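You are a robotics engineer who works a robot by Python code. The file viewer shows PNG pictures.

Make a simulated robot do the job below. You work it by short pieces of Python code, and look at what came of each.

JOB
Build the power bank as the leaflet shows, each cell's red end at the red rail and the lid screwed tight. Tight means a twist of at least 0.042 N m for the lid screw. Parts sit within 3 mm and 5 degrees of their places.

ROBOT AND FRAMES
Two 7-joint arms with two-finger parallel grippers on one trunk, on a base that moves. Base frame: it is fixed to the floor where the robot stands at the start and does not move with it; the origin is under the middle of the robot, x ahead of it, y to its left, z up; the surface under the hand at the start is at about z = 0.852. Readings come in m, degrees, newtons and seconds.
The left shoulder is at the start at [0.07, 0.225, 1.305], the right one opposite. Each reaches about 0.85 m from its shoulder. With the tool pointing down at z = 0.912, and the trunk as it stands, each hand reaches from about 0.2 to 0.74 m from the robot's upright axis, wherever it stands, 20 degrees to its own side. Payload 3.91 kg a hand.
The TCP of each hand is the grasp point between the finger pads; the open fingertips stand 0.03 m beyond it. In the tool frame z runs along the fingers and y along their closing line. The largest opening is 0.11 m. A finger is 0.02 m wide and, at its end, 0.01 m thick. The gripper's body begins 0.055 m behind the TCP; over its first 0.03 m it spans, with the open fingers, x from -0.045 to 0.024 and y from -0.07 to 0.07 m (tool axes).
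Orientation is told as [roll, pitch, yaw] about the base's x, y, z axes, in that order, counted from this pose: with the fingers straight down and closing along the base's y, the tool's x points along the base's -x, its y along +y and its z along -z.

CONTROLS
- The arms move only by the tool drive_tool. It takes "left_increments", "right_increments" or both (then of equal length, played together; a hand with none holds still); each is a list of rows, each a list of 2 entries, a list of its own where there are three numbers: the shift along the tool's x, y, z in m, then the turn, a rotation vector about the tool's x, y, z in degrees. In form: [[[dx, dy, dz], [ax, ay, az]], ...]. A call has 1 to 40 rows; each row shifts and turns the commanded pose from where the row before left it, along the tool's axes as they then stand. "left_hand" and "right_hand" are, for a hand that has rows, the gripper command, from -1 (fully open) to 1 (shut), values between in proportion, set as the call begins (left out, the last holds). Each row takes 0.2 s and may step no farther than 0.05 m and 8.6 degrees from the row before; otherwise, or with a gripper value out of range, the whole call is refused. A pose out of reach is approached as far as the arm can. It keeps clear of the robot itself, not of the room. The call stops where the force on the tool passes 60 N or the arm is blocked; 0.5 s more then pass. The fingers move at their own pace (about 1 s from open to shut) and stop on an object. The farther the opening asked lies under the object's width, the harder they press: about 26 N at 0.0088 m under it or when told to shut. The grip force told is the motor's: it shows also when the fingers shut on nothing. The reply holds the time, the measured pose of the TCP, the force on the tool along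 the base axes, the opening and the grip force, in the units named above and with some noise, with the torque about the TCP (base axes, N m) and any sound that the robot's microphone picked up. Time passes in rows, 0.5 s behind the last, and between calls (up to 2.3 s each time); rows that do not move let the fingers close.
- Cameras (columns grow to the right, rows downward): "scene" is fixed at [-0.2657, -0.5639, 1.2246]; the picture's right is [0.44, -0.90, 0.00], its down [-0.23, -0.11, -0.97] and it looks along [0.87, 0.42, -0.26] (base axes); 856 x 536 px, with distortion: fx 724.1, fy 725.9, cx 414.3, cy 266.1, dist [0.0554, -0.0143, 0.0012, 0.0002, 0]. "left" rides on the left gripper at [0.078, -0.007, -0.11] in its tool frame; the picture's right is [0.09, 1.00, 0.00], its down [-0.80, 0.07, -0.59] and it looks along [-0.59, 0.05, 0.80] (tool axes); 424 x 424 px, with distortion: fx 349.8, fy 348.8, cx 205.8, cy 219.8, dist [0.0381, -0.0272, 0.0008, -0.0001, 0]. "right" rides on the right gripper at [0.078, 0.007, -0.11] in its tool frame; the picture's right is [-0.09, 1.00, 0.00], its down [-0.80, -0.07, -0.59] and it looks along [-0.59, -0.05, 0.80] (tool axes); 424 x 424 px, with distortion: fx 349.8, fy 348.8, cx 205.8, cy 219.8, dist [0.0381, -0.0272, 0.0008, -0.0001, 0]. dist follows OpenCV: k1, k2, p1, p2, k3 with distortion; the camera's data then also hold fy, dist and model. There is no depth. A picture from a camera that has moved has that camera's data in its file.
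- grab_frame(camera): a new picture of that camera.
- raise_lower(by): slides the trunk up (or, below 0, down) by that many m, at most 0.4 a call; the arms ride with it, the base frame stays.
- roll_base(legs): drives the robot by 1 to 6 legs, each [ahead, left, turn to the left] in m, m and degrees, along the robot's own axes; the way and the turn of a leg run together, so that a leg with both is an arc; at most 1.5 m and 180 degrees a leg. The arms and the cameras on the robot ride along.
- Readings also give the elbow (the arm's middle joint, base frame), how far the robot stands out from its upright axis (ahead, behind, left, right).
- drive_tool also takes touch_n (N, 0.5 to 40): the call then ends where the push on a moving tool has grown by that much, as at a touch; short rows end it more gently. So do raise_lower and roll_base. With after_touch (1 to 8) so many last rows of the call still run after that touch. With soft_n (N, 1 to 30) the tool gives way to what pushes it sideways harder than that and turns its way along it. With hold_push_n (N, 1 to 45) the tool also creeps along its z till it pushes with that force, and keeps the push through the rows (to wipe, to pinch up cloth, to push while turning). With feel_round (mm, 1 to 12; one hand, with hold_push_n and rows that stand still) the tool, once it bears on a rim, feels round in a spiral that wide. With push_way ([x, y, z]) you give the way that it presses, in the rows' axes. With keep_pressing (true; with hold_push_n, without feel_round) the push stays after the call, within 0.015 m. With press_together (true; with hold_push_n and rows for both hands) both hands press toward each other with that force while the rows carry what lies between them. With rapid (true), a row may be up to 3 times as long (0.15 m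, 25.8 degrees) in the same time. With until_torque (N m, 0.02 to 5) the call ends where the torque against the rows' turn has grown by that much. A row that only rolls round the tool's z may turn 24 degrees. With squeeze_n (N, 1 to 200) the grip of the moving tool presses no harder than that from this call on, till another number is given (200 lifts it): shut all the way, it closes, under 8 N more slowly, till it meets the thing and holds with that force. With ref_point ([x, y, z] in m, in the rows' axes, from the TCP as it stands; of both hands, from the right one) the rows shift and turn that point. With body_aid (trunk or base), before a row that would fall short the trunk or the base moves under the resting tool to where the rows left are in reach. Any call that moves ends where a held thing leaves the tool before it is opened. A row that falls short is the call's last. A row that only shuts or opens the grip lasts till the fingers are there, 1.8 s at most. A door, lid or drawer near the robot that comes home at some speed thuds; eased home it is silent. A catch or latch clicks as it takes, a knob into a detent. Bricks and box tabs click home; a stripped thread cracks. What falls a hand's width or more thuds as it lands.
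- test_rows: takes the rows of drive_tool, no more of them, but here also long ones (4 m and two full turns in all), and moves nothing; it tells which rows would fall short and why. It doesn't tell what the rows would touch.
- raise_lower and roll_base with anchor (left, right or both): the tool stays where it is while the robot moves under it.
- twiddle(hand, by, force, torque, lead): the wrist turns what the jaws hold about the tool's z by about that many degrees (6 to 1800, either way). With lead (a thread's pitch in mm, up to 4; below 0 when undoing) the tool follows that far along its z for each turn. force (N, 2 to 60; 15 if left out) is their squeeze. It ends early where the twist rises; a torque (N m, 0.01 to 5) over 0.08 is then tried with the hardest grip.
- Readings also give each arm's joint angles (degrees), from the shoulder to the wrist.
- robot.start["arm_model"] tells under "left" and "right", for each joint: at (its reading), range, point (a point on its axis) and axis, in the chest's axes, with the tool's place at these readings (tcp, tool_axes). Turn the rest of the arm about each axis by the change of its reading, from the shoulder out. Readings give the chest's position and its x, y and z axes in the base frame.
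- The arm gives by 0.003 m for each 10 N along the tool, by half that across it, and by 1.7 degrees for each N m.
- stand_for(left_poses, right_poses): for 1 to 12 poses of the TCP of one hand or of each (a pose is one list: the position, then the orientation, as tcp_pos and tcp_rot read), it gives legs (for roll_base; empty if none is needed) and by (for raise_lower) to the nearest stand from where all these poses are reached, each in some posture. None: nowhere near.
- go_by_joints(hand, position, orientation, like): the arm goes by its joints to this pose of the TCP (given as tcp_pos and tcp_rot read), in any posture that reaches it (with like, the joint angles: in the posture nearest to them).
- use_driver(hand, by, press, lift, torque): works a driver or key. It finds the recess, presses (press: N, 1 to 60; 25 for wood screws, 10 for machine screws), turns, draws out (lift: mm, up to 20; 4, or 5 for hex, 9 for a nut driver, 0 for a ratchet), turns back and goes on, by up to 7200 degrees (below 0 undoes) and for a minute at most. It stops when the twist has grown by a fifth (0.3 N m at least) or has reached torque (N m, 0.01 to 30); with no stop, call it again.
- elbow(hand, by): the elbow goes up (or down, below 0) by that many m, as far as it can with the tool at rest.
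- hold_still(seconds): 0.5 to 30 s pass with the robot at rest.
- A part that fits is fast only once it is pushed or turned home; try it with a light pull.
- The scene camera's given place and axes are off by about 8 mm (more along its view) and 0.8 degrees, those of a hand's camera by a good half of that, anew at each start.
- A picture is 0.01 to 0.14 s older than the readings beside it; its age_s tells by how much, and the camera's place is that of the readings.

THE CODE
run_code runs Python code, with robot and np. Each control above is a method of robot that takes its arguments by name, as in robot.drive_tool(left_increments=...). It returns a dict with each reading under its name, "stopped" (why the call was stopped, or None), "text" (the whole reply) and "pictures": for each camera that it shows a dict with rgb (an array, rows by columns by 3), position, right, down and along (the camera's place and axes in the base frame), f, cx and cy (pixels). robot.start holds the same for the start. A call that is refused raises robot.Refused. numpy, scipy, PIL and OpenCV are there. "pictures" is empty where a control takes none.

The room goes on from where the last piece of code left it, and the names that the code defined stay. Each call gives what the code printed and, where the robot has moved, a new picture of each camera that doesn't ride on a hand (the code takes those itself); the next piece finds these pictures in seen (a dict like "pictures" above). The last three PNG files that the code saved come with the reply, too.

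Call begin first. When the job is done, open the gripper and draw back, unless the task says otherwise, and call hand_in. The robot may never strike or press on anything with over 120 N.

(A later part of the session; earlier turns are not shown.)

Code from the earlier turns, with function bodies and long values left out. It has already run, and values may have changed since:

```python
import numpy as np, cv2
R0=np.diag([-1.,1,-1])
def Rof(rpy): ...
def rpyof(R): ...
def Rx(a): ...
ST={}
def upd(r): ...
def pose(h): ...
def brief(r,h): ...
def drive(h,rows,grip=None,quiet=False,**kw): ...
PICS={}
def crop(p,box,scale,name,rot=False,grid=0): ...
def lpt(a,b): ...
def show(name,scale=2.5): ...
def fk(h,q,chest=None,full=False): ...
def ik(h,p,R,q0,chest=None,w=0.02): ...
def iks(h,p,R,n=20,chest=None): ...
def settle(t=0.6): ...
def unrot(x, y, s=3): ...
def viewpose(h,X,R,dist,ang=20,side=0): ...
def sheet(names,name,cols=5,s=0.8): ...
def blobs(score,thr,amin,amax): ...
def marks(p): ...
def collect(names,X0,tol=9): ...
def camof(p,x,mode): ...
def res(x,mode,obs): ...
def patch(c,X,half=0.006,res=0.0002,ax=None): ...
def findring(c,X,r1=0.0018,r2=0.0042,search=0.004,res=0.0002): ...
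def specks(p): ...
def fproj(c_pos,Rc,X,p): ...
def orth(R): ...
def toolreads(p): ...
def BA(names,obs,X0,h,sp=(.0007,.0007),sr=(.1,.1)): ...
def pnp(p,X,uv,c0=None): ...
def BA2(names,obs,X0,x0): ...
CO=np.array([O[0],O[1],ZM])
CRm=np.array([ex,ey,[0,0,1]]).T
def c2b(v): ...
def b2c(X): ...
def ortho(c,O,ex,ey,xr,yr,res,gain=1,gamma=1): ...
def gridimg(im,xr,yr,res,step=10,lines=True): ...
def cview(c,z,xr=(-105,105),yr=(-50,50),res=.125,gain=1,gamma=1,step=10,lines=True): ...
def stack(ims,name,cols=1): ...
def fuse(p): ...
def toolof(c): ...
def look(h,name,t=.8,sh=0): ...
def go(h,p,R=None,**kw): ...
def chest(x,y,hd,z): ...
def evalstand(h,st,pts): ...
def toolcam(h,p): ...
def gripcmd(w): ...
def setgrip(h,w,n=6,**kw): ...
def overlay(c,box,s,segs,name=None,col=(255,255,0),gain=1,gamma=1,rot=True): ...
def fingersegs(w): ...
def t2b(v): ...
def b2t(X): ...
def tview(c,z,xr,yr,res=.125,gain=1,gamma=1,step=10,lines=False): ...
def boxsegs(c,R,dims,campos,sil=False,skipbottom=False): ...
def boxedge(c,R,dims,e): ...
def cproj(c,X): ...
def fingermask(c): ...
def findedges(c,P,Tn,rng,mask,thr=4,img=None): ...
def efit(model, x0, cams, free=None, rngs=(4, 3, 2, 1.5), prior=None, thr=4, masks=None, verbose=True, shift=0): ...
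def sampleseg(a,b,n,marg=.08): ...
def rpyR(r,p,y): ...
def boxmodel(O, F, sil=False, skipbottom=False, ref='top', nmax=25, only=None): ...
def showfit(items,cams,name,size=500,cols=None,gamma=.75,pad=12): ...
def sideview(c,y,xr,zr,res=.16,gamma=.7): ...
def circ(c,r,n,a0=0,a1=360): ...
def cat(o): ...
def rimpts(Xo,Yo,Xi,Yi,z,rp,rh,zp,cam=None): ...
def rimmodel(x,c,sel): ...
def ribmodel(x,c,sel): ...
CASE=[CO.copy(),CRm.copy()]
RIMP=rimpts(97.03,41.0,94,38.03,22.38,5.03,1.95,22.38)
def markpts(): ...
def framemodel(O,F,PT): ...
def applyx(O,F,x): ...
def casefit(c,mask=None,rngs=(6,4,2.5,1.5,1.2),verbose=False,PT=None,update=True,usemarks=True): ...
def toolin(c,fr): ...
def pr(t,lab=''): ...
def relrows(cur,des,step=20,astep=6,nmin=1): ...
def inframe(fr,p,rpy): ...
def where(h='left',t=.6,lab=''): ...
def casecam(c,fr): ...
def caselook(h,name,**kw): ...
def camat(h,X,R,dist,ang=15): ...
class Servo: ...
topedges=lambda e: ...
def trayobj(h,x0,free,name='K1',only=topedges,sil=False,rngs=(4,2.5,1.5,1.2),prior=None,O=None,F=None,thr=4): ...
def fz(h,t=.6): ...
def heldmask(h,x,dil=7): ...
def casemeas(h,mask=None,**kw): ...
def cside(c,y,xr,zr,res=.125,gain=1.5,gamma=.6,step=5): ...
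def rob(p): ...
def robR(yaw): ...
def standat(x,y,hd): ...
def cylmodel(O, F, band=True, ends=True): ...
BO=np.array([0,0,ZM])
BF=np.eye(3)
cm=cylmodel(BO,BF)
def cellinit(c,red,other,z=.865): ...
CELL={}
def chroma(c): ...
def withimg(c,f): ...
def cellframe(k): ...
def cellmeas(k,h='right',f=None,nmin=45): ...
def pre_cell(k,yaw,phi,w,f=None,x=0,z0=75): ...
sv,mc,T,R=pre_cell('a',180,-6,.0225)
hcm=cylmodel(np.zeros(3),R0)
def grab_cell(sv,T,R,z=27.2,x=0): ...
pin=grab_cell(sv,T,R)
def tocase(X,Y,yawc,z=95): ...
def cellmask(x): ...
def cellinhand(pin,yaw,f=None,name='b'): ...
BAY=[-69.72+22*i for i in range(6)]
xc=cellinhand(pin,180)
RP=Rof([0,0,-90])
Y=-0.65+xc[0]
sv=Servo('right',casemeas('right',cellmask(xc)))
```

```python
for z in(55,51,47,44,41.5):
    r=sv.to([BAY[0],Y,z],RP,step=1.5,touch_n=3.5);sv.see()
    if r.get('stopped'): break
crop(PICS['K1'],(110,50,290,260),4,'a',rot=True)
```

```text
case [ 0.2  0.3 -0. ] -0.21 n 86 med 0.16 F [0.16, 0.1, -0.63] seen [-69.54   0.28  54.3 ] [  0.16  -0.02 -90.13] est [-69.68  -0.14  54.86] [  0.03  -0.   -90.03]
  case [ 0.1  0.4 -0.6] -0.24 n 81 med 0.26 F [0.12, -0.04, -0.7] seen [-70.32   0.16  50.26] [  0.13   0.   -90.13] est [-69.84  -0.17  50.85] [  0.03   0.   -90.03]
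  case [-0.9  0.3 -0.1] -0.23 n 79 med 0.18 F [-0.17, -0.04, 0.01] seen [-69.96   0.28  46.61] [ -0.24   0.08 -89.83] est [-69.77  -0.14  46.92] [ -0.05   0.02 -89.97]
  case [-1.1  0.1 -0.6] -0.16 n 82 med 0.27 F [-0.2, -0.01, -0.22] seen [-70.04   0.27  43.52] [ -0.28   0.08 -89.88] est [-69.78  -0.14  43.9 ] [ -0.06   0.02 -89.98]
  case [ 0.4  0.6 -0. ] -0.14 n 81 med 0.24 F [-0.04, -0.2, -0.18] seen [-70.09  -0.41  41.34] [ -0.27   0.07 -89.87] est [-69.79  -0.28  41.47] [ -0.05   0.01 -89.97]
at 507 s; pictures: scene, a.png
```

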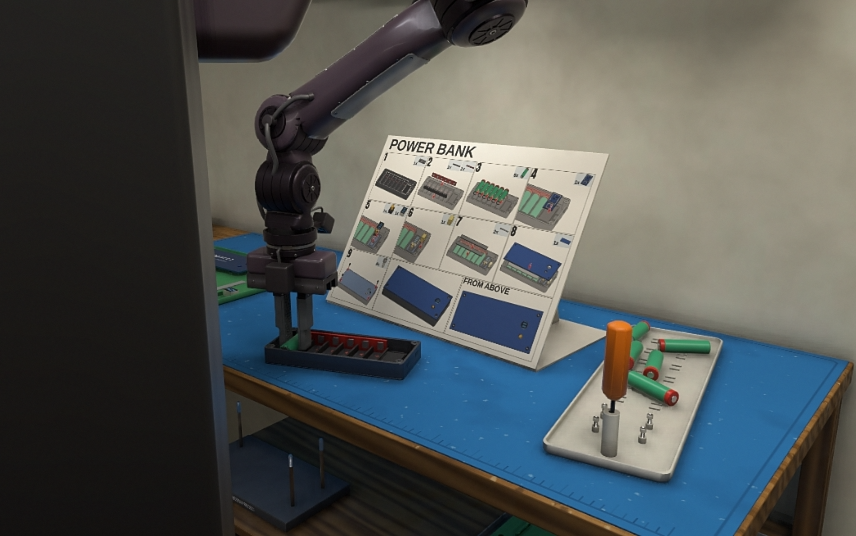

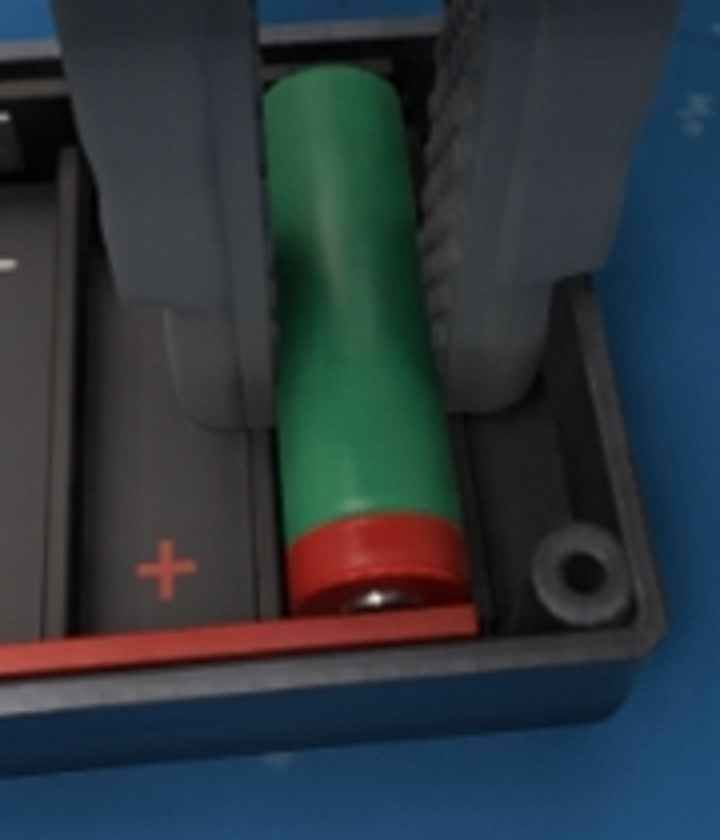

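```python
def sounds(r):
    std=('clock','left_','right_','trunk','robot x','stands out','chest')
    ex=[l for l in r['text'].split('\n') if not l.startswith(std)]
    if ex: print('>>',ex)
r=setgrip('right',.022,n=3);sounds(r)
r=drive('right',[[[0,0,-.005],[0,0,0]]]*3+[[[0,0,-.015],[0,0,0]]]*2,quiet=True);sounds(r)
setgrip('right',.08,n=3,quiet=True)
c=caselook('right','E7',verbose=True)
ccm=cylmodel(CO,CRm)
x=efit(ccm,[BAY[0],-.65,11,0,0,90,63.7,8.95,5.8],[withimg(c,chroma)],free=[0,1,2,4,5],prior=[2,2,3,1,1,2,1,1,1],masks=[fingermask(c)])
showfit([(ccm,x)],[c],'a',600,pad=40)
```

```text
right p=[ 0.4785 -0.0205  0.8925] rot=[-0.3, 0.0, -171.5] F=[0.0, 0.3, 2.1] T=[0.01, 0.02, -0.01] open=0.0219 gf=0.1 j=[69.2, 23.9, -108.4, 74.3, -58.7, -11.5, -10.5]
>> ["right joints allow a turn about the tool's z of: [350.0, -180.0]"]
>> ["right joints allow a turn about the tool's z of: [190.0, -180.0]"]
case [0.11 0.54 0.15] [-0.01 -0.   -0.09] n 126 med 0.17 vs marks [-0.04  0.05  0.1  -0.01 -0.   -0.01]
efit [-69.42   5.1   23.75   0.    -5.43  89.76  63.7    8.95   5.8 ] n 75 med px 0.21
at 512 s; pictures: scene, a.png
```

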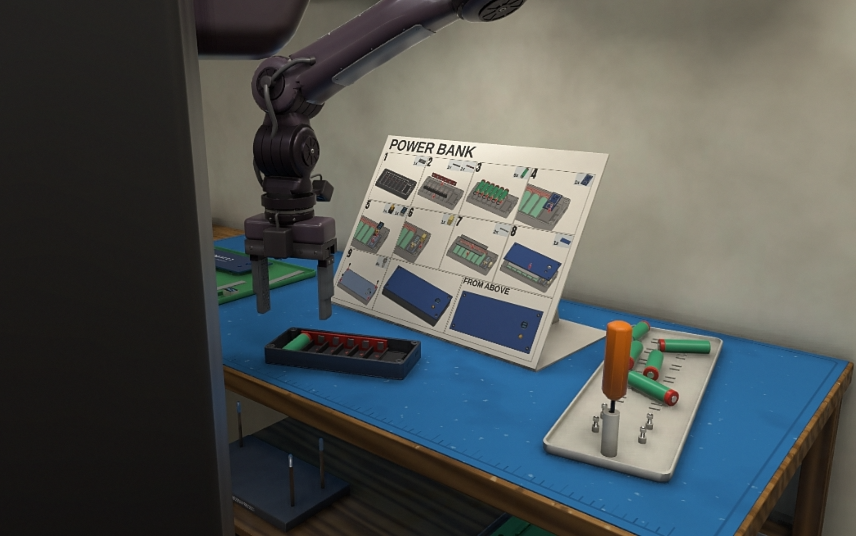

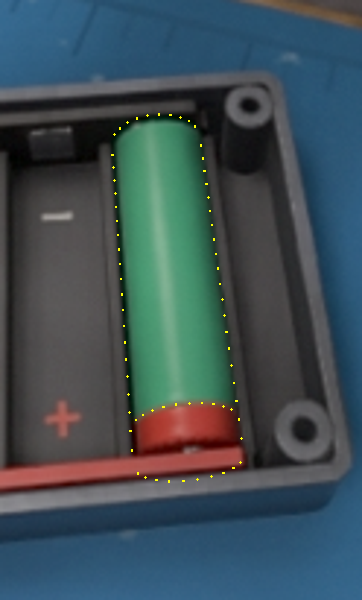

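```python
R=CASE[1]@Rof([0,0,-170]);go('right',viewpose('right',c2b([-62,0,12]),R,.19,ang=22),R,quiet=True,step=.03)
c2=caselook('right','E8',verbose=True)
ccm=cylmodel(CO,CRm,ends=False)
x=efit(ccm,[BAY[0],-.65,11,0,0,90,63.7,8.95,5.8],[withimg(k,chroma) for k in(c,c2)],free=[0,1,2,4,5],prior=[2,2,3,1,1,2,1,1,1],masks=[fingermask(c),fingermask(c2)])
stack([cview(c2,14,(-100,-40),(-45,45),.1,gain=1.3,gamma=.7,step=5,lines=False)],'a')
```

```text
case [ 0.11  0.27 -0.81] [ 0.   -0.01 -0.18] n 112 med 0.14 vs marks [-0.03  0.04 -0.    0.   -0.01  0.01]
efit [-69.49  -0.3   12.48   0.     0.97  90.41  63.7    8.95   5.8 ] n 105 med px 0.24
at 515 s; pictures: scene, a.png
```

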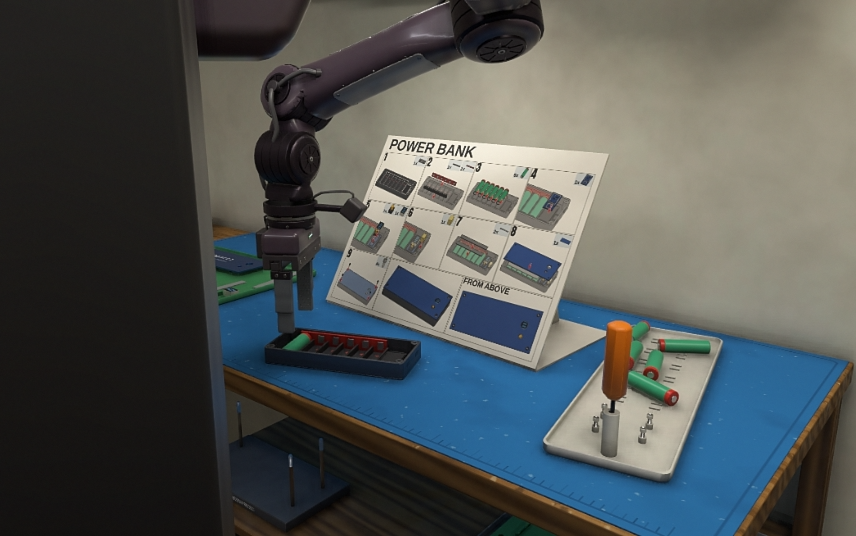

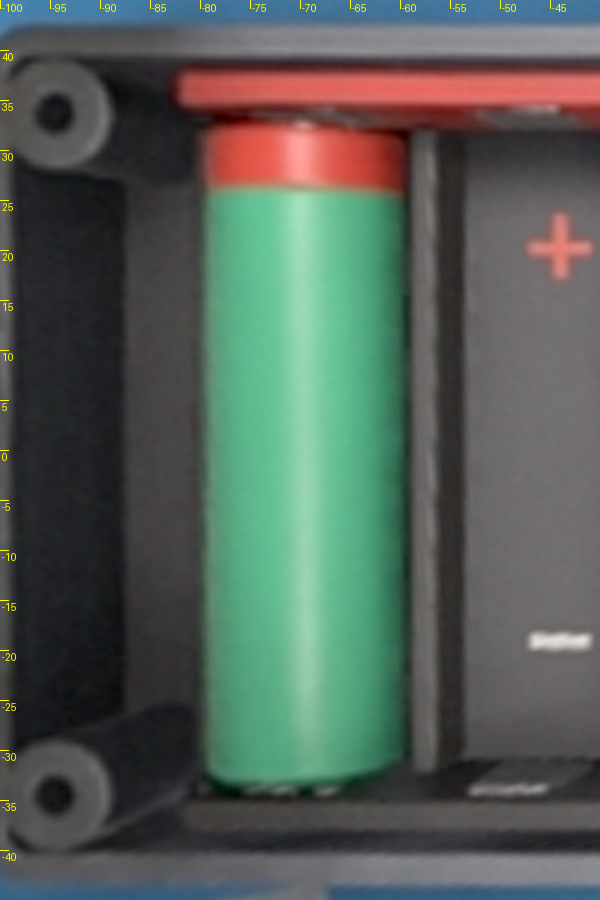

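```python
x=efit(ccm,[BAY[0],-.65,11,0,0,90,63.7,8.95,5.8],[withimg(k,chroma) for k in(c,c2)],free=[0,1,2,4,5,7],prior=[2,2,3,1,1,2,1,1,1],masks=[fingermask(c),fingermask(c2)])
go('right',*inframe(CASE,[BAY[0],0,70],[0,0,-90]),grip=1,step=.025,quiet=True)
sv=Servo('right',casemeas('right'))
sv.path([[BAY[0],0,z] for z in(62,56)],RP)
for z in(53,52,51,50,49,48,47,46):
    r=sv.to([BAY[0],0,z],RP,step=1);sounds(r) if 'joints allow' not in r['text'] or r['text'].count('\n')>21 else None;sv.see()
    if ST['right_mean force'][2]>11: break
```

```text
efit [-70.03  -0.24  12.3    0.     0.92  90.2   63.7    9.52   5.8 ] n 106 med px 0.22
  case [ 0.2  0.3 -0.1] -0.06 n 97 med 0.17 F [0.34, -0.07, -0.01] seen [-70.9    0.89  70.03] [ -0.05  -0.22 -89.82] est [-70.9    0.89  70.03] [ -0.05  -0.22 -89.82]
  case [-0.5  0.8 -0.2] -0.09 n 93 med 0.2 F [-0.21, -0.09, 0.15] seen [-70.19  -0.19  62.33] [ -0.19   0.29 -89.85] est [-69.96  -0.09  62.17] [ -0.1    0.14 -89.92]
  case [-0.3  0.2 -1.8] -0.09 n 91 med 0.24 F [0.2, 0.22, -0.22] seen [-70.47  -0.    57.05] [ -0.09   0.15 -90.17] est [-69.97  -0.    56.35] [ -0.03   0.05 -90.06]
>> ["right joints allow a turn about the tool's z of: [360.0, -180.0]"]
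  case [-0.2 -0.1 -0.8] -0.11 n 90 med 0.2 F [-0.19, 0.03, 0.25] seen [-69.47  -0.54  53.86] [ -0.09   0.17 -90.18] est [-69.66  -0.14  53.22] [ -0.02   0.04 -90.05]
>> ["right joints allow a turn about the tool's z of: [360.0, -180.0]"]
  case [-0.9 -0.2 -0.3] -0.11 n 91 med 0.24 F [-0.12, 0.03, 0.12] seen [-69.46  -0.23  51.5 ] [ -0.08   0.07 -90.2 ] est [-69.67  -0.05  51.9 ] [ -0.02   0.01 -90.04]
>> ["right joints allow a turn about the tool's z of: [360.0, -180.0]"]
  case [-0.5  0.3  0.1] -0.09 n 89 med 0.21 F [-0.01, 0.11, 0.11] seen [-69.96  -0.35  50.69] [ -0.1    0.05 -90.21] est [-69.77  -0.07  50.94] [ -0.02   0.01 -90.04]
>> ["right joints allow a turn about the tool's z of: [360.0, -180.0]", 'heard: snap']
  case [ 0.1  0.  -0.3] -0.04 n 90 med 0.22 F [-0.29, -0.8, 3.09] seen [-69.3   -0.34  49.92] [  0.03   0.04 -90.2 ] est [-69.64  -0.07  49.98] [  0.01   0.01 -90.04]
>> ["right joints allow a turn about the tool's z of: [360.0, -180.0]"]
  case [ 0.2  0.1 -0.3] -0.04 n 90 med 0.22 F [-0.39, -0.66, 3.37] seen [-69.32  -0.35  49.93] [  0.03   0.04 -90.19] est [-69.64  -0.07  49.19] [  0.01   0.01 -90.04]
>> ["right joints allow a turn about the tool's z of: [360.0, -180.0]"]
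  case [ 0.  -0.  -0.4] -0.09 n 90 med 0.23 F [-0.57, -1.09, 6.63] seen [-69.22  -0.3   49.98] [ -0.06   0.06 -90.14] est [-69.62  -0.06  48.4 ] [ -0.01   0.01 -90.03]
>> ["right joints allow a turn about the tool's z of: [360.0, -180.0]"]
  case [ 0.   0.1 -0.3] -0.07 n 90 med 0.21 F [-0.22, -2.52, 9.58] JUMP
seen [-69.32  -0.36  49.86] [  0.04   0.07 -90.17] est [-69.32  -0.36  49.86] [  0.04   0.07 -90.17]
>> ["right joints allow a turn about the tool's z of: [360.0, -180.0]"]
  case [-0.8 -0.4 -0.4] -0.09 n 90 med 0.24 F [-2.13, -5.55, 19.72] JUMP
seen [-69.42  -0.17  50.01] [  0.18  -0.06 -89.61] est [-69.42  -0.17  50.01] [  0.18  -0.06 -89.61]
at 532 s; pictures: scene
```

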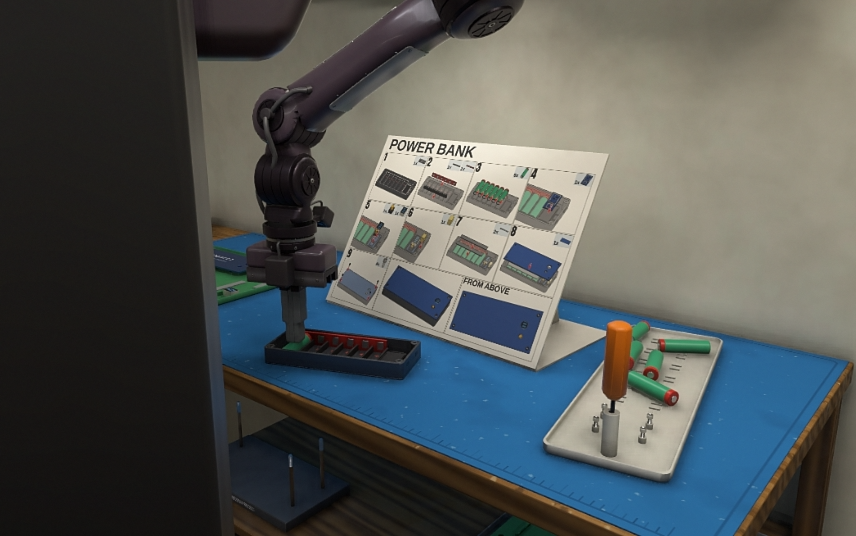

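```python
def drive(h,rows,grip=None,quiet=False,**kw):
    a={h+'_increments':rows}
    if grip is not None: a[h+'_hand']=grip
    r=upd(robot.drive_tool(**a,**kw))
    if not quiet or r.get('stopped'): brief(r,h)
    sounds(r)
    return r
def sounds(r):
    std=('clock','left_','right_','trunk','robot x','stands out','chest','right joints allow','left joints allow','stopped')
    ex=[l for l in r['text'].split('\n') if l and not l.startswith(std)]
    if ex: print('>>',ex)
def settle(t=0.6):
    r=upd(robot.hold_still(seconds=t));sounds(r);return r
def press(sv,p,R,F=8,step=1.,maxd=8):
    # step the command down until the push reaches F, without re-basing; then back off
    h=sv.h;sv.to(p,R,step=3);d=0;out=[]
    while d<maxd:
        drive(h,[[[0,0,step/1000],[0,0,0]]],quiet=True);d+=step
        f=fz(h,.5)
        if f[2]>1.2:
            cur=sv.meas();print('depth',d,'z',cur[0].round(2))
        if f[2]>F or np.hypot(f[0],f[1])>8: break
    drive(h,[[[0,0,-(d+3)/2000],[0,0,0]]]*2,quiet=True);sv.est=None
drive('right',[[[0,0,-.005],[0,0,0]]]*4)
sv=Servo('right',casemeas('right'))
sv.path([[-14.7,26.5,z] for z in(66,61,57,54)],RP)
press(sv,[-14.7,26.5,51.5],RP,F=9)
```

```text
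right p=[ 0.4792 -0.022   0.9147] rot=[0.0, 0.2, -171.3] F=[1.2, 0.4, -0.5] T=[0.01, -0.02, 0.0] open=0.0002 gf=20.0 j=[71.9, 25.2, -108.5, 77.6, -60.8, -10.8, -8.6]
  case [0.2 0.  0.1] -0.19 n 93 med 0.22 F [0.09, 0.26, 0.13] seen [-69.23   1.18  62.35] [  0.07   0.15 -89.59] est [-69.23   1.18  62.35] [  0.07   0.15 -89.59]
  case [-0.2  0.2 -0.1] -0.07 n 172 med 0.13 F [0.11, 0.14, 0.37] seen [-14.85  25.54  65.61] [  0.17  -0.37 -90.12] est [-14.78  26.02  65.81] [  0.08  -0.19 -90.06]
  case [-0.7  0.1  0.1] -0.19 n 151 med 0.13 F [0.0, -0.19, -0.05] seen [-15.2   25.42  60.77] [  0.08   0.   -90.1 ] est [-14.87  26.14  60.92] [  0.03   0.   -90.03]
  case [-0.5  0.7  0.5] -0.21 n 124 med 0.14 F [0.07, -0.06, -0.16] seen [-15.19  26.68  56.95] [  0.06  -0.02 -90.1 ] est [-14.82  26.54  56.99] [  0.01  -0.01 -90.03]
  case [-0.8  0.4  0. ] -0.2 n 118 med 0.15 F [-0.42, -0.05, 0.05] seen [-15.09  25.71  54.13] [  0.06  -0.01 -90.1 ] est [-14.78  26.34  54.03] [  0.01  -0.   -90.02]
  case [-0.4  0.7 -0.2] -0.17 n 102 med 0.14 F [0.45, -0.65, 1.92] depth 2.0 z [-15.08  26.18  50.52]
  case [-0.5  0.6 -0.2] -0.11 n 101 med 0.13 F [-0.04, -1.27, 4.72] depth 3.0 z [-15.15  26.39  50.47]
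  case [-0.5  0.6 -0.6] -0.15 n 102 med 0.15 F [-0.21, -0.3, 6.87] depth 4.0 z [-15.05  25.95  50.52]
  case [-0.5  0.6 -0.6] -0.1 n 100 med 0.14 F [-0.68, -0.71, 9.14] depth 5.0 z [-15.1   26.48  50.48]
at 550 s; pictures: scene
```

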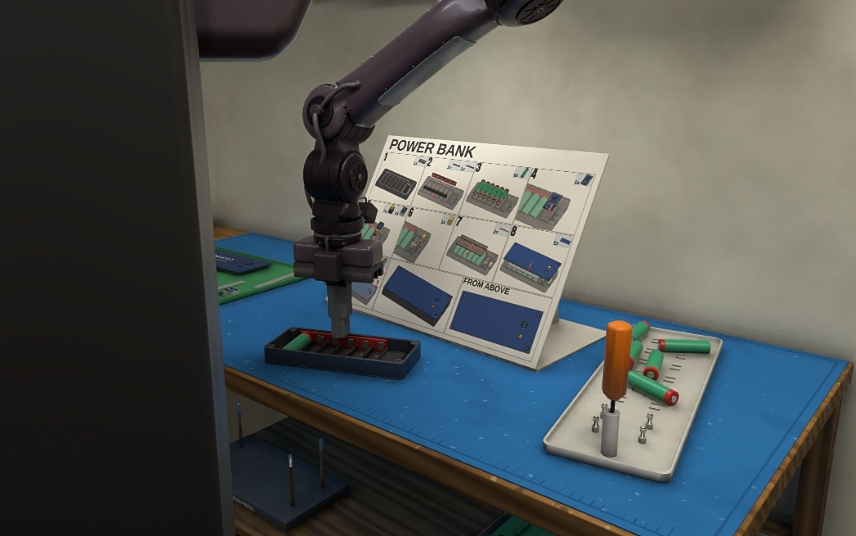

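```python
sv.path([[-14.7,26.5,z] for z in(55,)],RP)
press(sv,[-14.7,26.5,51],RP,F=16,step=2,maxd=10)
sv.path([[-14.7,26.5,60],[-14.7,-26.5,64],[-14.7,-26.5,60],[-14.7,-26.5,57],[-14.7,-26.5,54]],RP)
press(sv,[-14.7,-26.5,51.5],RP,F=16,step=1.5,maxd=11)
```

```text
case [-0.7  0.5 -0.3] -0.18 n 118 med 0.17 F [0.14, -0.1, 0.01] seen [-14.26  25.88  54.42] [  0.08  -0.05 -90.1 ] est [-14.26  25.88  54.42] [  0.08  -0.05 -90.1 ]
  case [-1.2  0.4  0.1] -0.11 n 118 med 0.15 F [-0.09, -0.12, 0.0] seen [-14.81  27.02  54.72] [  0.03   0.04 -90.13] est [-14.75  26.76  54.86] [  0.02   0.02 -90.07]
  case [-0.4  0.2 -0.3] -0.04 n 99 med 0.15 F [-0.2, 0.15, 3.23] depth 2 z [-14.89  27.32  50.57]
  case [-0.5  1.   0.1] -0.14 n 98 med 0.16 F [0.19, -1.38, 8.98] depth 4 z [-15.07  26.99  50.45]
  case [-0.6  1.   0.1] -0.12 n 97 med 0.12 F [-0.24, -2.63, 14.47] depth 6 z [-15.29  27.32  50.34]
  case [-0.4  0.9  0.3] -0.12 n 95 med 0.15 F [-1.99, -2.76, 16.46] depth 8 z [-15.25  27.53  50.27]
  case [-1.3  0.6 -0.4] -0.11 n 118 med 0.16 F [0.11, 0.02, -0.17] seen [-14.59  26.85  54.73] [ -0.34  -0.13 -89.84] est [-14.59  26.85  54.73] [ -0.34  -0.13 -89.84]
  case [-0.4  1.  -0.2] -0.21 n 142 med 0.14 F [0.03, -0.2, 0.1] seen [-15.04  26.38  59.96] [  0.29  -0.09 -89.8 ] est [-14.87  26.44  59.98] [  0.15  -0.04 -89.9 ]
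  case [-1.2  1.3 -0.4] -0.09 n 129 med 0.13 F [0.05, 0.15, -0.03] seen [-15.51 -26.62  65.13] [  0.18  -0.07 -89.85] est [-14.97 -26.54  64.38] [  0.06  -0.02 -89.95]
  case [-0.6  1.  -0.4] -0.12 n 116 med 0.14 F [0.01, -0.18, -0.05] seen [-14.39 -26.85  60.72] [ -0.17   0.08 -90.2 ] est [-14.62 -26.59  60.18] [ -0.04   0.02 -90.05]
  case [-0.9  1.1 -0.1] -0.12 n 109 med 0.15 F [-0.01, -0.14, 0.12] seen [-14.69 -26.84  56.99] [ -0.19   0.06 -90.23] est [-14.7  -26.57  57.  ] [ -0.04   0.01 -90.05]
  case [-0.7  2.   0.5] -0.12 n 103 med 0.15 F [-0.05, -0.15, -0.17] seen [-13.99 -26.65  53.83] [ -0.24   0.12 -90.26] est [-14.56 -26.53  53.97] [ -0.05   0.02 -90.05]
  case [-0.6  0.8 -0.4] -0.09 n 98 med 0.17 F [0.19, -0.39, 3.64] depth 1.5 z [-14.44 -26.72  50.6 ]
  case [-0.6  0.9 -0.4] -0.05 n 98 med 0.15 F [-0.31, -0.13, 6.8] depth 3.0 z [-14.45 -26.48  50.53]
  case [-0.6  1.2 -0. ] -0.06 n 98 med 0.16 F [-0.34, -1.24, 11.43] depth 4.5 z [-14.41 -26.21  50.39]
  case [-0.5  1.1 -0.2] -0.19 n 96 med 0.16 F [-0.03, -1.23, 14.3] depth 6.0 z [-14.85 -26.37  50.44]
  case [-0.3  1.4 -0.3] -0.21 n 99 med 0.17 F [-0.61, -1.89, 16.57] depth 7.5 z [-14.96 -26.01  50.45]
at 579 s; pictures: scene
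```

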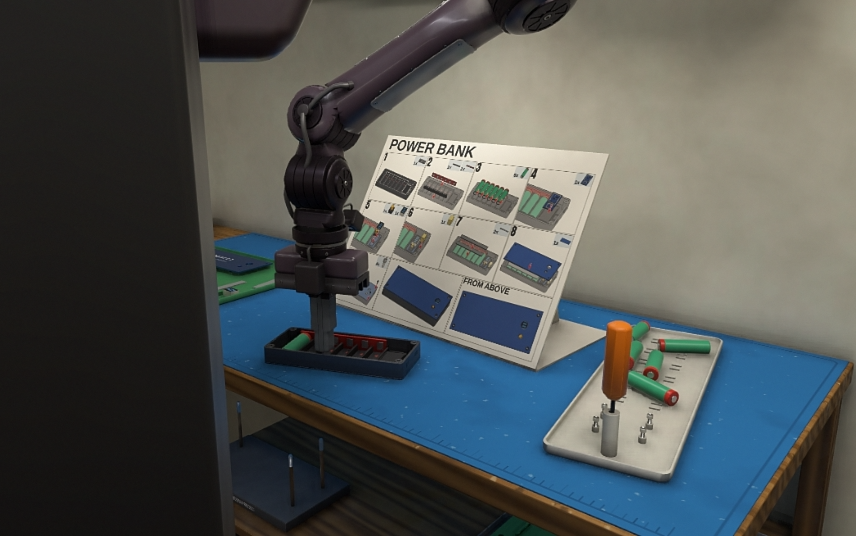

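```python
def totray(k,yawrel):
    P,Rt=pose('right');go('right',[P[0],P[1],.97],Rt,step=.025,quiet=True)
    yaw=CELL[k][5]+yawrel;yaw=(yaw+40)%360-40;y0=(rpyof(Rt)[2]+40)%360-40
    go('right',[0.49,-0.30,1.0],Rof([0,0,(y0+yaw)/2]),grip=gripcmd(.06),step=.03,quiet=True)
    go('right',[0.53,-0.47,1.0],Rof([0,0,.2*y0+.8*yaw]),step=.03,quiet=True)
def back(yawc):
    P,Rt=pose('right');y0=(rpyof(Rt)[2]+40)%360-40;y1=yawc-81.4;y1=(y1+40)%360-40
    go('right',[0.53,-0.47,1.0],Rof([0,0,.8*y0+.2*y1]),step=.02,quiet=True)
    go('right',[0.49,-0.30,1.0],Rof([0,0,(y0+y1)/2]),step=.02,quiet=True)
totray('b',180)
sv,mc,T,R=pre_cell('b',180,0,.026)
pin=grab_cell(sv,T,R)
back(-90)
xc=cellinhand(pin,180)
```

```text
cell [ 544.22 -477.23   13.01 -124.43] n 73 med 0.13 seen [ 0.14 -1.78 73.12] [   0.17    0.04 -179.88] est [ 0.14 -1.78 73.12] [   0.17    0.04 -179.88]
  cell [ 543.57 -476.24   13.17 -124.39] n 73 med 0.14 seen [-0.6   0.41 60.53] [ -0.34  -0.08 179.63] est [-0.3   0.2  60.26] [ -0.17  -0.04 179.82]
  cell [ 544.19 -475.39   13.28 -124.49] n 74 med 0.17 seen [-0.37  1.05 53.7 ] [ -0.36  -0.02 179.66] est [-0.12  0.35 53.23] [ -0.12  -0.01 179.89]
  cell [ 543.81 -476.35   12.89 -124.38] n 74 med 0.21 seen [-1.02  0.85 47.09] [   0.15   -0.29 -179.92] est [-0.25  0.21 47.02] [   0.04   -0.07 -179.98]
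  cell [ 544.24 -476.04   12.73 -124.43] n 74 med 0.38 seen [-1.07  0.63 38.36] [  -0.33    0.02 -179.92] est [-0.21  0.13 38.07] [  -0.07    0.   -179.98]
  cell [ 544.21 -475.97   12.67 -124.32] n 74 med 0.38 seen [ 0.17 -0.51 27.11] [  -0.37    0.03 -179.89] est [ 0.03 -0.1  27.18] [  -0.07    0.01 -179.98]
cell in level tool frame [  0.1886  -0.3307 -27.1111]
right p=[ 0.5437 -0.4755  0.8918] rot=[-0.3, 0.1, 55.7] F=[0.1, 0.0, -0.3] T=[-0.03, 0.01, 0.02] open=0.0171 gf=26.4 j=[63.4, 89.9, -118.7, 93.6, -34.6, -3.3, 74.3]
right p=[ 0.5453 -0.4772  0.9388] rot=[-0.3, 0.0, 55.7] F=[-0.4, 0.3, -0.2] T=[0.0, -0.01, 0.01] open=0.0171 gf=26.3 j=[66.3, 97.7, -112.6, 100.1, -43.7, -4.5, 72.0]
efit [ -0.04   0.14 -26.66   0.     0.   179.64  63.7    8.95   5.8 ] n 49 med px 0.17
at 603 s; pictures: scene, b.png
```

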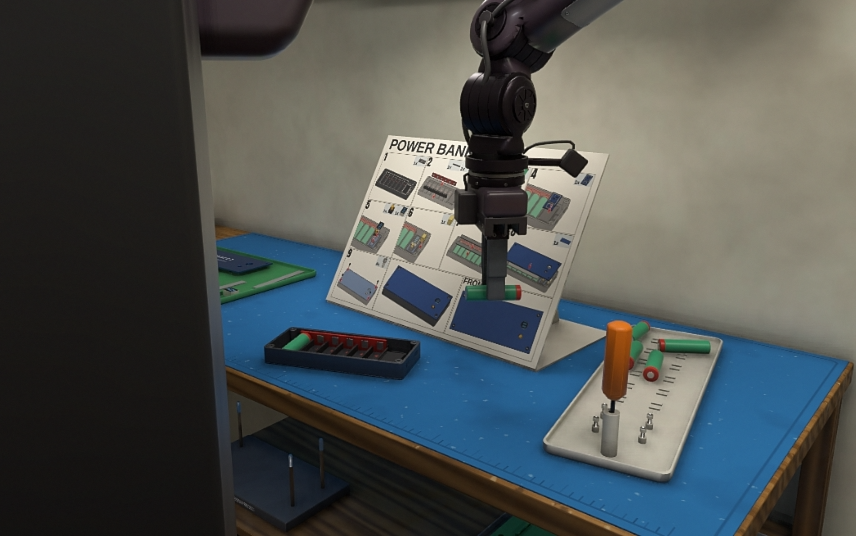

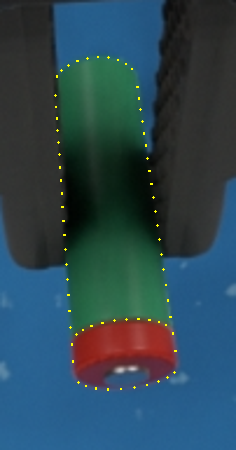

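```python
def casemeas(h,mask=None,**kw):
    def meas():
        old=[a.copy() for a in CASE]
        c=look(h,'K1');fr=casefit(c,mask=mask,**kw);meas.c=c;meas.fr=fr;meas.cc=casecam(c,fr)
        print('  case',b2c(fr[0]).round(1),round(np.degrees(np.arctan2(*(CRm.T@fr[1])[[1,0],0])),2),'n',efit.n,'med',round(efit.med,2),'F',ST[h+'_mean force'],end=' ')
        if efit.n<35 or efit.med>.45 or np.linalg.norm(fr[0]-old[0])>.004:
            showfit([(framemodel(*fr,RIMP),np.zeros(6))],[c],'a',800);CASE[:]=old;raise RuntimeError('doubtful case fit')
        return toolin(c,fr)
    return meas
def place_cell(i,xc,yawc,zs,wrel):
    RP=Rof([0,0,yawc]);Y=-0.6+(xc[0] if yawc<0 else -xc[0]);X=BAY[i]
    go('right',*inframe(CASE,[X,Y,95],[0,0,yawc]),step=.025,quiet=True)
    sv=Servo('right',casemeas('right',cellmask(xc)))
    sv.path([[X,Y,z] for z in(78,70,64,59)],RP)
    for z in zs:
        r=sv.to([X,Y,z],RP,step=1.5,touch_n=3.5);sv.see()
        if r.get('stopped'):
            crop(PICS['K1'],(110,50,290,260),4,'a',rot=True);raise RuntimeError('touch')
    setgrip('right',wrel,n=3,quiet=True)
    drive('right',[[[0,0,-.005],[0,0,0]]]*int(np.ceil((62-zs[-1])/5)),quiet=True)
    look('right','K2');crop(PICS['K2'],(70,30,330,260),3,'a',rot=True)
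def press_cell(i,yawc):
    RP=Rof([0,0,yawc]);X=BAY[i]
    setgrip('right',None,n=2,quiet=True)
    sv=Servo('right',casemeas('right'));sv.path([[X,0,57]],RP)
    press(sv,[X,0,52],RP,F=6,step=1.2,maxd=8)
place_cell(2,xc,-90,(53,47,44,41.5),.023)
press_cell(2,-90)
```

```text
case [-0.5  1.2  0.1] -0.18 n 170 med 0.1 F [0.29, -0.1, -0.66] seen [-23.71  -1.32  92.13] [  0.23  -0.27 -90.07] est [-23.71  -1.32  92.13] [  0.23  -0.27 -90.07]
  case [-0.8  1.4 -0.3] -0.17 n 152 med 0.11 F [-0.01, -0.03, -0.33] seen [-25.82  -1.09  78.28] [ -0.02   0.17 -90.11] est [-25.77  -0.86  78.14] [ -0.01   0.08 -90.05]
  case [-1.1  0.8  0.4] -0.08 n 141 med 0.11 F [-0.19, 0.26, -0.81] seen [-26.01  -0.04  69.86] [ -0.05   0.15 -90.12] est [-25.82  -0.44  69.95] [ -0.02   0.05 -90.04]
  case [-1.5  0.1 -0.6] -0.13 n 136 med 0.12 F [0.18, 0.09, -0.35] seen [-26.37  -0.09  64.91] [ -0.01   0.14 -90.11] est [-25.88  -0.5   64.23] [ -0.     0.03 -90.03]
  case [-1.3  1.5 -0.7] -0.11 n 134 med 0.11 F [-0.04, -0.01, -0.88] seen [-25.69  -0.97  59.45] [  0.05   0.16 -89.61] est [-25.71  -0.71  59.09] [  0.01   0.03 -89.92]
  case [-1.2  0.5 -0.4] -0.14 n 130 med 0.13 F [0.01, -0.08, -0.2] seen [-25.13  -0.36  53.43] [  0.05   0.13 -89.6 ] est [-25.6   -0.59  53.09] [  0.01   0.03 -89.92]
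  case [-1.1 -0.  -1.1] -0.12 n 128 med 0.13 F [0.26, 0.02, -0.42] seen [-25.55  -0.43  47.93] [  0.06   0.08 -90.12] est [-25.69  -0.6   47.19] [  0.01   0.02 -90.02]
  case [-0.6  0.6 -0.2] -0.19 n 126 med 0.11 F [0.07, 0.02, -0.28] seen [-25.41  -0.09  43.47] [  0.11   0.08 -90.11] est [-25.66  -0.53  43.89] [  0.02   0.02 -90.02]
  case [-2.   0.8  0.3] -0.16 n 126 med 0.11 F [0.05, -0.16, -0.29] seen [-25.35  -1.03  41.62] [  0.06   0.07 -90.13] est [-25.65  -0.72  41.52] [  0.01   0.01 -90.03]
  case [-1.   0.5 -0.3] -0.08 n 148 med 0.11 F [0.07, 0.03, 0.22] seen [-25.03  -0.8   66.41] [ -0.41  -0.15 -90.15] est [-25.03  -0.8   66.41] [ -0.41  -0.15 -90.15]
  case [-1.4  1.2 -0.1] -0.18 n 138 med 0.1 F [-0.11, -0.01, 0.18] seen [-26.05   0.35  56.43] [  0.18  -0.06 -89.62] est [-25.89   0.18  56.71] [  0.09  -0.03 -89.81]
>> ['heard: snap']
  case [-1.2  0.2 -0.2] -0.2 n 137 med 0.11 F [1.18, -0.71, 4.11] depth 3.5999999999999996 z [-25.47   0.99  50.18]
  case [-1.2  0.2 -0.2] -0.19 n 137 med 0.12 F [0.93, -0.62, 4.03] depth 4.8 z [-25.49   0.97  50.17]
  case [-1.3  0.2 -0.2] -0.2 n 137 med 0.14 F [0.84, -1.57, 8.79] depth 6.0 z [-25.5    1.    50.05]
at 635 s; pictures: scene, a.png
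```

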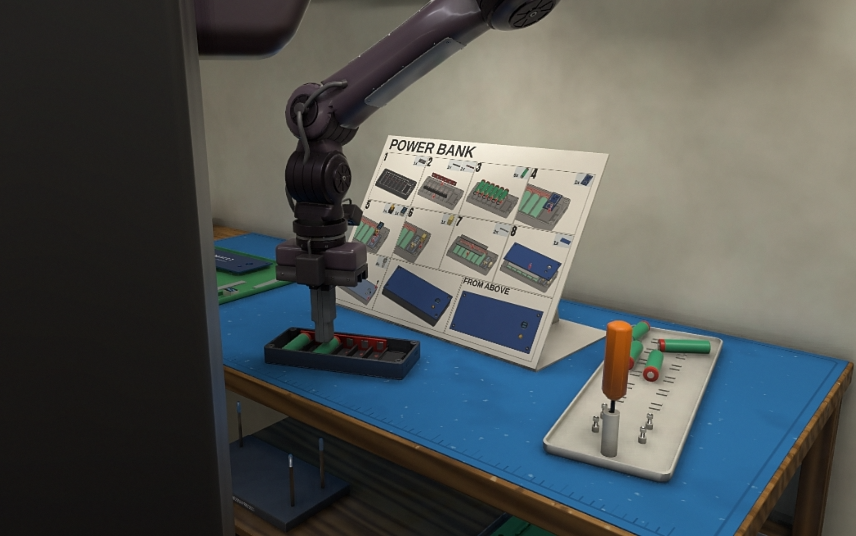

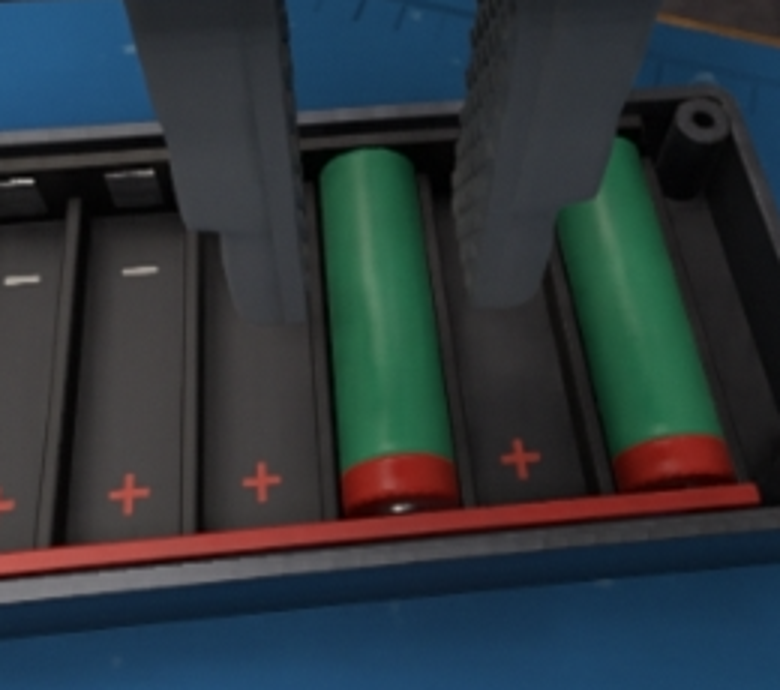

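```python
CELL['c'][2]=14.3
totray('c',180)
sv,mc,T,R=pre_cell('c',180,0,.0225)
showfit([(cm,mc.x),(cm,CELL['d'])],[mc.c],'a',600,pad=30,gamma=1)
```

```text
cell [ 616.13 -468.28   11.19 -177.64] n 74 med 0.16 seen [ 1.71  0.89 77.83] [  0.02  -0.24 179.78] est [ 1.71  0.89 77.83] [  0.02  -0.24 179.78]
  cell [ 616.26 -468.24   12.   -177.76] n 74 med 0.22 seen [-0.12 -0.33 57.95] [   0.11   -0.11 -179.66] est [-0.06 -0.16 58.98] [   0.06   -0.05 -179.83]
  cell [ 616.46 -468.28   11.22 -177.58] n 74 med 0.21 seen [-0.24  0.57 51.63] [  0.11  -0.01 179.82] est [-0.08  0.19 52.54] [  0.04  -0.   179.94]
  cell [ 616.63 -468.33   11.12 -177.66] n 74 med 0.24 seen [-0.24  0.27 46.68] [  0.09  -0.01 179.81] est [-0.06  0.07 46.92] [  0.02  -0.   179.95]
at 650 s; pictures: scene, a.png
```

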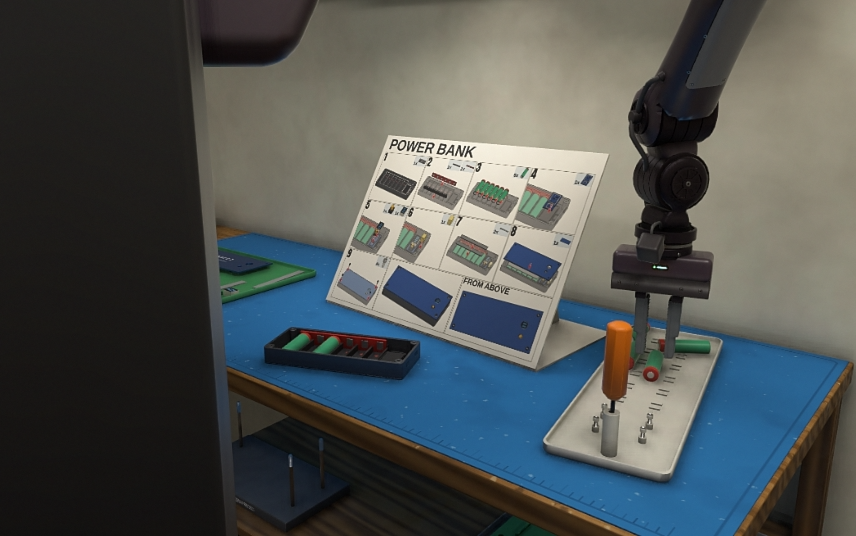

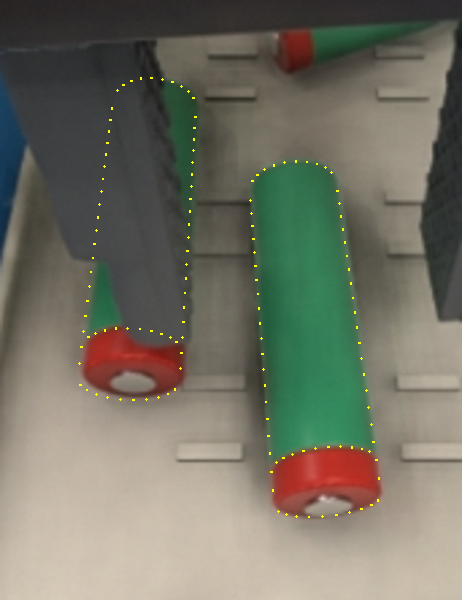

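```python
CELL['c'][2]=12.4;sv.est=None;sv.see();sv.path([[0,0,44]],R)
pin=grab_cell(sv,T,R)
back(-90)
xc=cellinhand(pin,180)
place_cell(4,xc,-90,(53,47,44,41.5),.023)
press_cell(4,-90)
```

```text
cell [ 616.73 -468.15   10.5  -177.44] n 74 med 0.25 seen [-0.22 -0.   46.79] [  0.1    0.03 179.58] est [-0.22 -0.   46.79] [  0.1    0.03 179.58]
  cell [ 616.34 -468.32   11.47 -177.51] n 74 med 0.34 seen [-0.66  0.26 43.61] [  -0.35   -0.05 -179.9 ] est [-0.33  0.13 43.8 ] [  -0.17   -0.03 -179.95]
  cell [ 616.15 -468.18   11.41 -177.5 ] n 74 med 0.27 seen [-0.32  0.58 38.03] [  -0.32   -0.11 -179.94] est [-0.11  0.19 38.01] [  -0.11   -0.04 -179.98]
  cell [ 616.54 -468.17   11.96 -177.51] n 73 med 0.2 seen [ 0.03 -0.42 26.19] [   0.18    0.11 -179.88] est [ 0.01 -0.1  26.95] [   0.05    0.03 -179.97]
cell in level tool frame [  0.0797  -0.5004 -26.1877]
right p=[ 0.617  -0.469   0.8905] rot=[0.4, -0.2, 2.7] F=[0.1, -0.4, 0.0] T=[-0.02, 0.04, 0.01] open=0.017 gf=26.1 j=[57.7, 81.9, -107.4, 78.9, -40.0, 4.2, 124.9]
right p=[ 0.6157 -0.4676  0.9402] rot=[0.4, -0.2, 2.7] F=[0.0, -0.6, -1.2] T=[-0.03, -0.01, -0.03] open=0.017 gf=25.9 j=[61.8, 88.8, -103.0, 86.0, -48.2, 2.2, 123.2]
efit [ -0.13  -0.04 -26.17   0.     0.   179.14  63.7    8.95   5.8 ] n 49 med px 0.17
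  case [-1.1  1.5  0.6] -0.14 n 177 med 0.17 F [0.07, 0.13, -0.47] seen [16.56 -0.86 96.66] [ -0.06   0.05 -90.37] est [16.56 -0.86 96.66] [ -0.06   0.05 -90.37]
  case [-0.7  0.8  0.3] -0.12 n 156 med 0.17 F [-0.01, -0.04, -0.32] seen [19.08  0.15 77.51] [  0.02  -0.06 -89.87] est [18.68 -0.29 77.75] [  0.01  -0.03 -89.93]
  case [-0.8  1.5  0.2] -0.12 n 152 med 0.19 F [0.05, -0.25, -0.61] seen [19.17 -0.43 69.05] [  0.03  -0.06 -89.87] est [18.58 -0.63 69.68] [  0.01  -0.02 -89.96]
  case [-1.1  1.5  0.2] -0.24 n 148 med 0.18 F [-0.04, -0.02, -0.82] seen [19.03 -0.3  63.22] [  0.07  -0.05 -89.86] est [18.47 -0.62 63.81] [  0.02  -0.01 -89.97]
  case [-1.4  1.1 -0.2] -0.16 n 148 med 0.18 F [0.09, 0.35, -0.56] seen [18.95  0.07 58.12] [  0.    -0.04 -89.88] est [18.41 -0.57 58.82] [  0.    -0.01 -89.98]
  case [-1.   0.7 -0.4] -0.19 n 147 med 0.21 F [0.07, -0.35, -0.17] seen [18.63  0.43 53.47] [  0.01  -0.04 -89.85] est [18.35 -0.5  53.09] [  0.    -0.01 -89.97]
  case [-0.3  1.4 -0.6] -0.14 n 131 med 0.21 F [0.28, 0.07, -0.62] seen [18.55  0.71 47.25] [  0.04  -0.13 -89.88] est [18.33 -0.44 47.05] [  0.01  -0.03 -89.98]
  case [-0.5  1.  -0.4] -0.09 n 123 med 0.23 F [-0.02, 0.1, -0.41] seen [18.69  0.33 44.07] [  0.02  -0.1  -89.94] est [18.36 -0.52 44.01] [  0.    -0.02 -89.99]
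  case [-0.7  0.3  0.3] -0.15 n 118 med 0.19 F [-0.05, 0.0, -0.41] seen [18.89 -0.54 41.71] [ -0.    -0.12 -89.89] est [18.4  -0.69 41.54] [ -0.    -0.02 -89.98]
  case [-0.9  0.7 -0.7] -0.13 n 158 med 0.19 F [-0.1, 0.19, -0.06] seen [19.22 -0.65 65.92] [  0.1   -0.16 -90.2 ] est [19.22 -0.65 65.92] [  0.1   -0.16 -90.2 ]
  case [-0.4  1.2 -0.4] -0.18 n 156 med 0.17 F [0.03, -0.23, -0.11] seen [18.85  0.45 57.4 ] [  0.12  -0.14 -90.2 ] est [18.57  0.23 57.2 ] [  0.06  -0.07 -90.1 ]
>> ['heard: snap']
  case [-1.2  0.8 -0.8] -0.14 n 154 med 0.18 F [-0.04, -0.47, 1.71] depth 2.4 z [17.45 -0.04 50.33]
  case [-1.2  0.8 -0.8] -0.13 n 155 med 0.18 F [-0.09, -1.39, 4.75] depth 3.5999999999999996 z [17.44 -0.04 50.27]
  case [-1.3  0.8 -0.8] -0.13 n 154 med 0.19 F [-0.43, -2.2, 7.29] depth 4.8 z [17.44 -0.04 50.22]
at 694 s; pictures: scene, b.png, a.png
```

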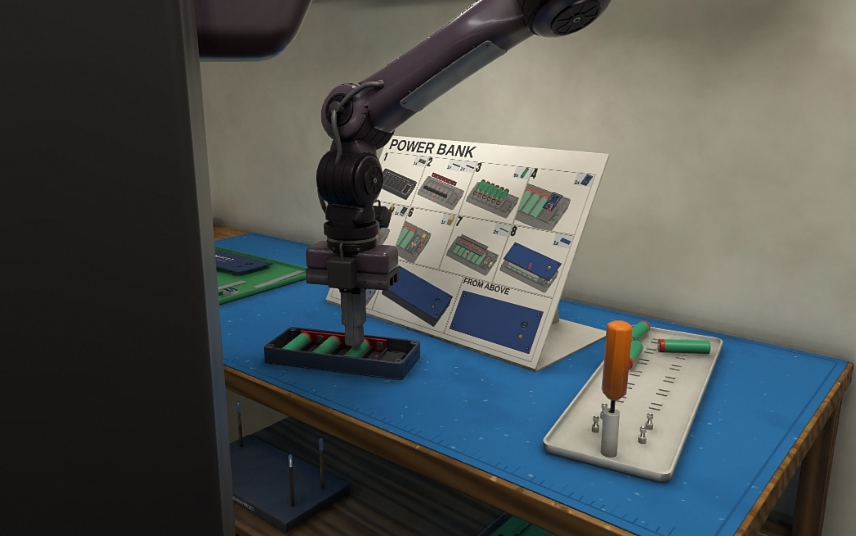

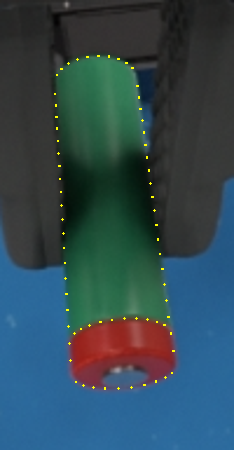

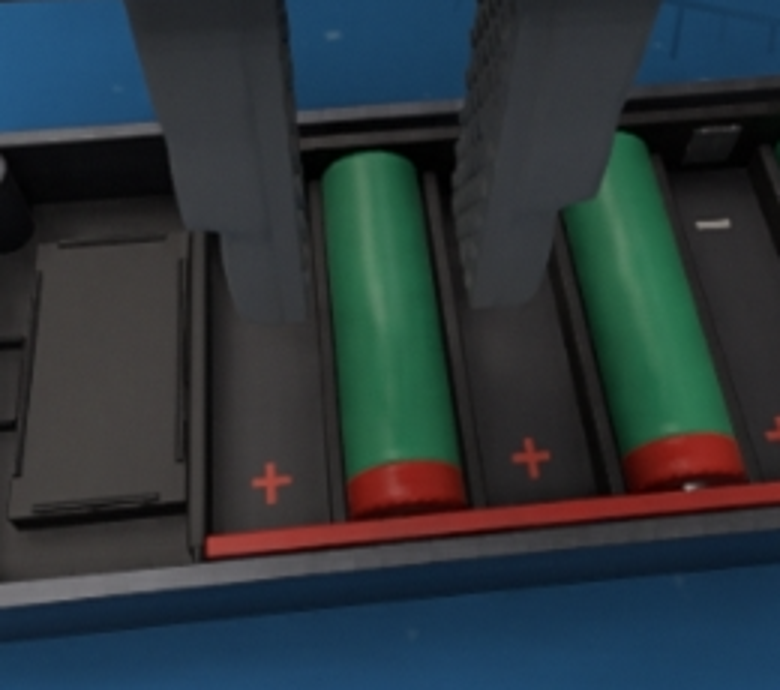

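```python
CELL['e'][2]=12.4
totray('e',0)
go('right',[0.66,-0.51,.97],Rof([0,0,110]),step=.03,quiet=True)
sv,mc,T,R=pre_cell('e',0,0,.026)
pin=grab_cell(sv,T,R,z=27.6)
go('right',[0.66,-0.51,.98],Rof([0,0,100]),step=.02,quiet=True)
back(90)
xc=cellinhand(pin,0)
```

```text
cell [ 700.57 -491.52    8.48  110.6 ] n 74 med 0.16 seen [-2.86 -1.52 78.05] [-0.11 -0.36  0.33] est [-2.86 -1.52 78.05] [-0.11 -0.36  0.33]
  cell [ 700.39 -492.29    9.72  110.94] n 74 med 0.33 seen [ 0.35  0.39 60.36] [-0.05  0.14 -0.58] est [ 0.18  0.2  60.18] [-0.02  0.07 -0.29]
  cell [ 699.31 -491.23    6.92  110.84] n 74 med 0.27 JUMP
seen [-2.37 -0.5  56.7 ] [-0.06  0.11 -0.45] est [-2.37 -0.5  56.7 ] [-0.06  0.11 -0.45]
  cell [ 699.47 -490.54   15.33  110.78] n 65 med 0.31 JUMP
seen [ 0.78 -0.6  38.4 ] [0.03 0.04 0.44] est [ 0.78 -0.6  38.4 ] [0.03 0.04 0.44]
  cell [ 699.27 -490.2    14.9   110.7 ] n 64 med 0.26 seen [-0.28  0.1  39.  ] [ 0.21 -0.06  0.08] est [-0.14  0.05 38.5 ] [ 0.1  -0.03  0.04]
  cell [ 700.07 -489.48   12.75  110.86] n 63 med 0.26 seen [-0.91  0.23 28.76] [ 0.29  0.01 -0.12] est [-0.3   0.08 27.99] [ 0.1   0.   -0.04]
cell in level tool frame [  0.9137  -0.374  -28.754 ]
right p=[ 0.6993 -0.4914  0.8953] rot=[0.3, -0.1, 110.8] F=[1.0, 0.5, 0.8] T=[0.02, -0.07, -0.02] open=0.017 gf=26.2 j=[59.7, 69.1, -108.5, 51.5, -44.7, 18.0, 8.8]
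right p=[ 0.6993 -0.4915  0.9397] rot=[0.4, -0.1, 110.7] F=[-0.2, -0.7, -0.4] T=[0.02, 0.02, -0.02] open=0.017 gf=26.3 j=[66.4, 76.0, -106.5, 59.6, -52.2, 13.8, 6.2]
efit [  0.46   0.33 -28.6    0.     0.     0.06  63.7    8.95   5.8 ] n 40 med px 0.29
at 723 s; pictures: scene, b.png
```

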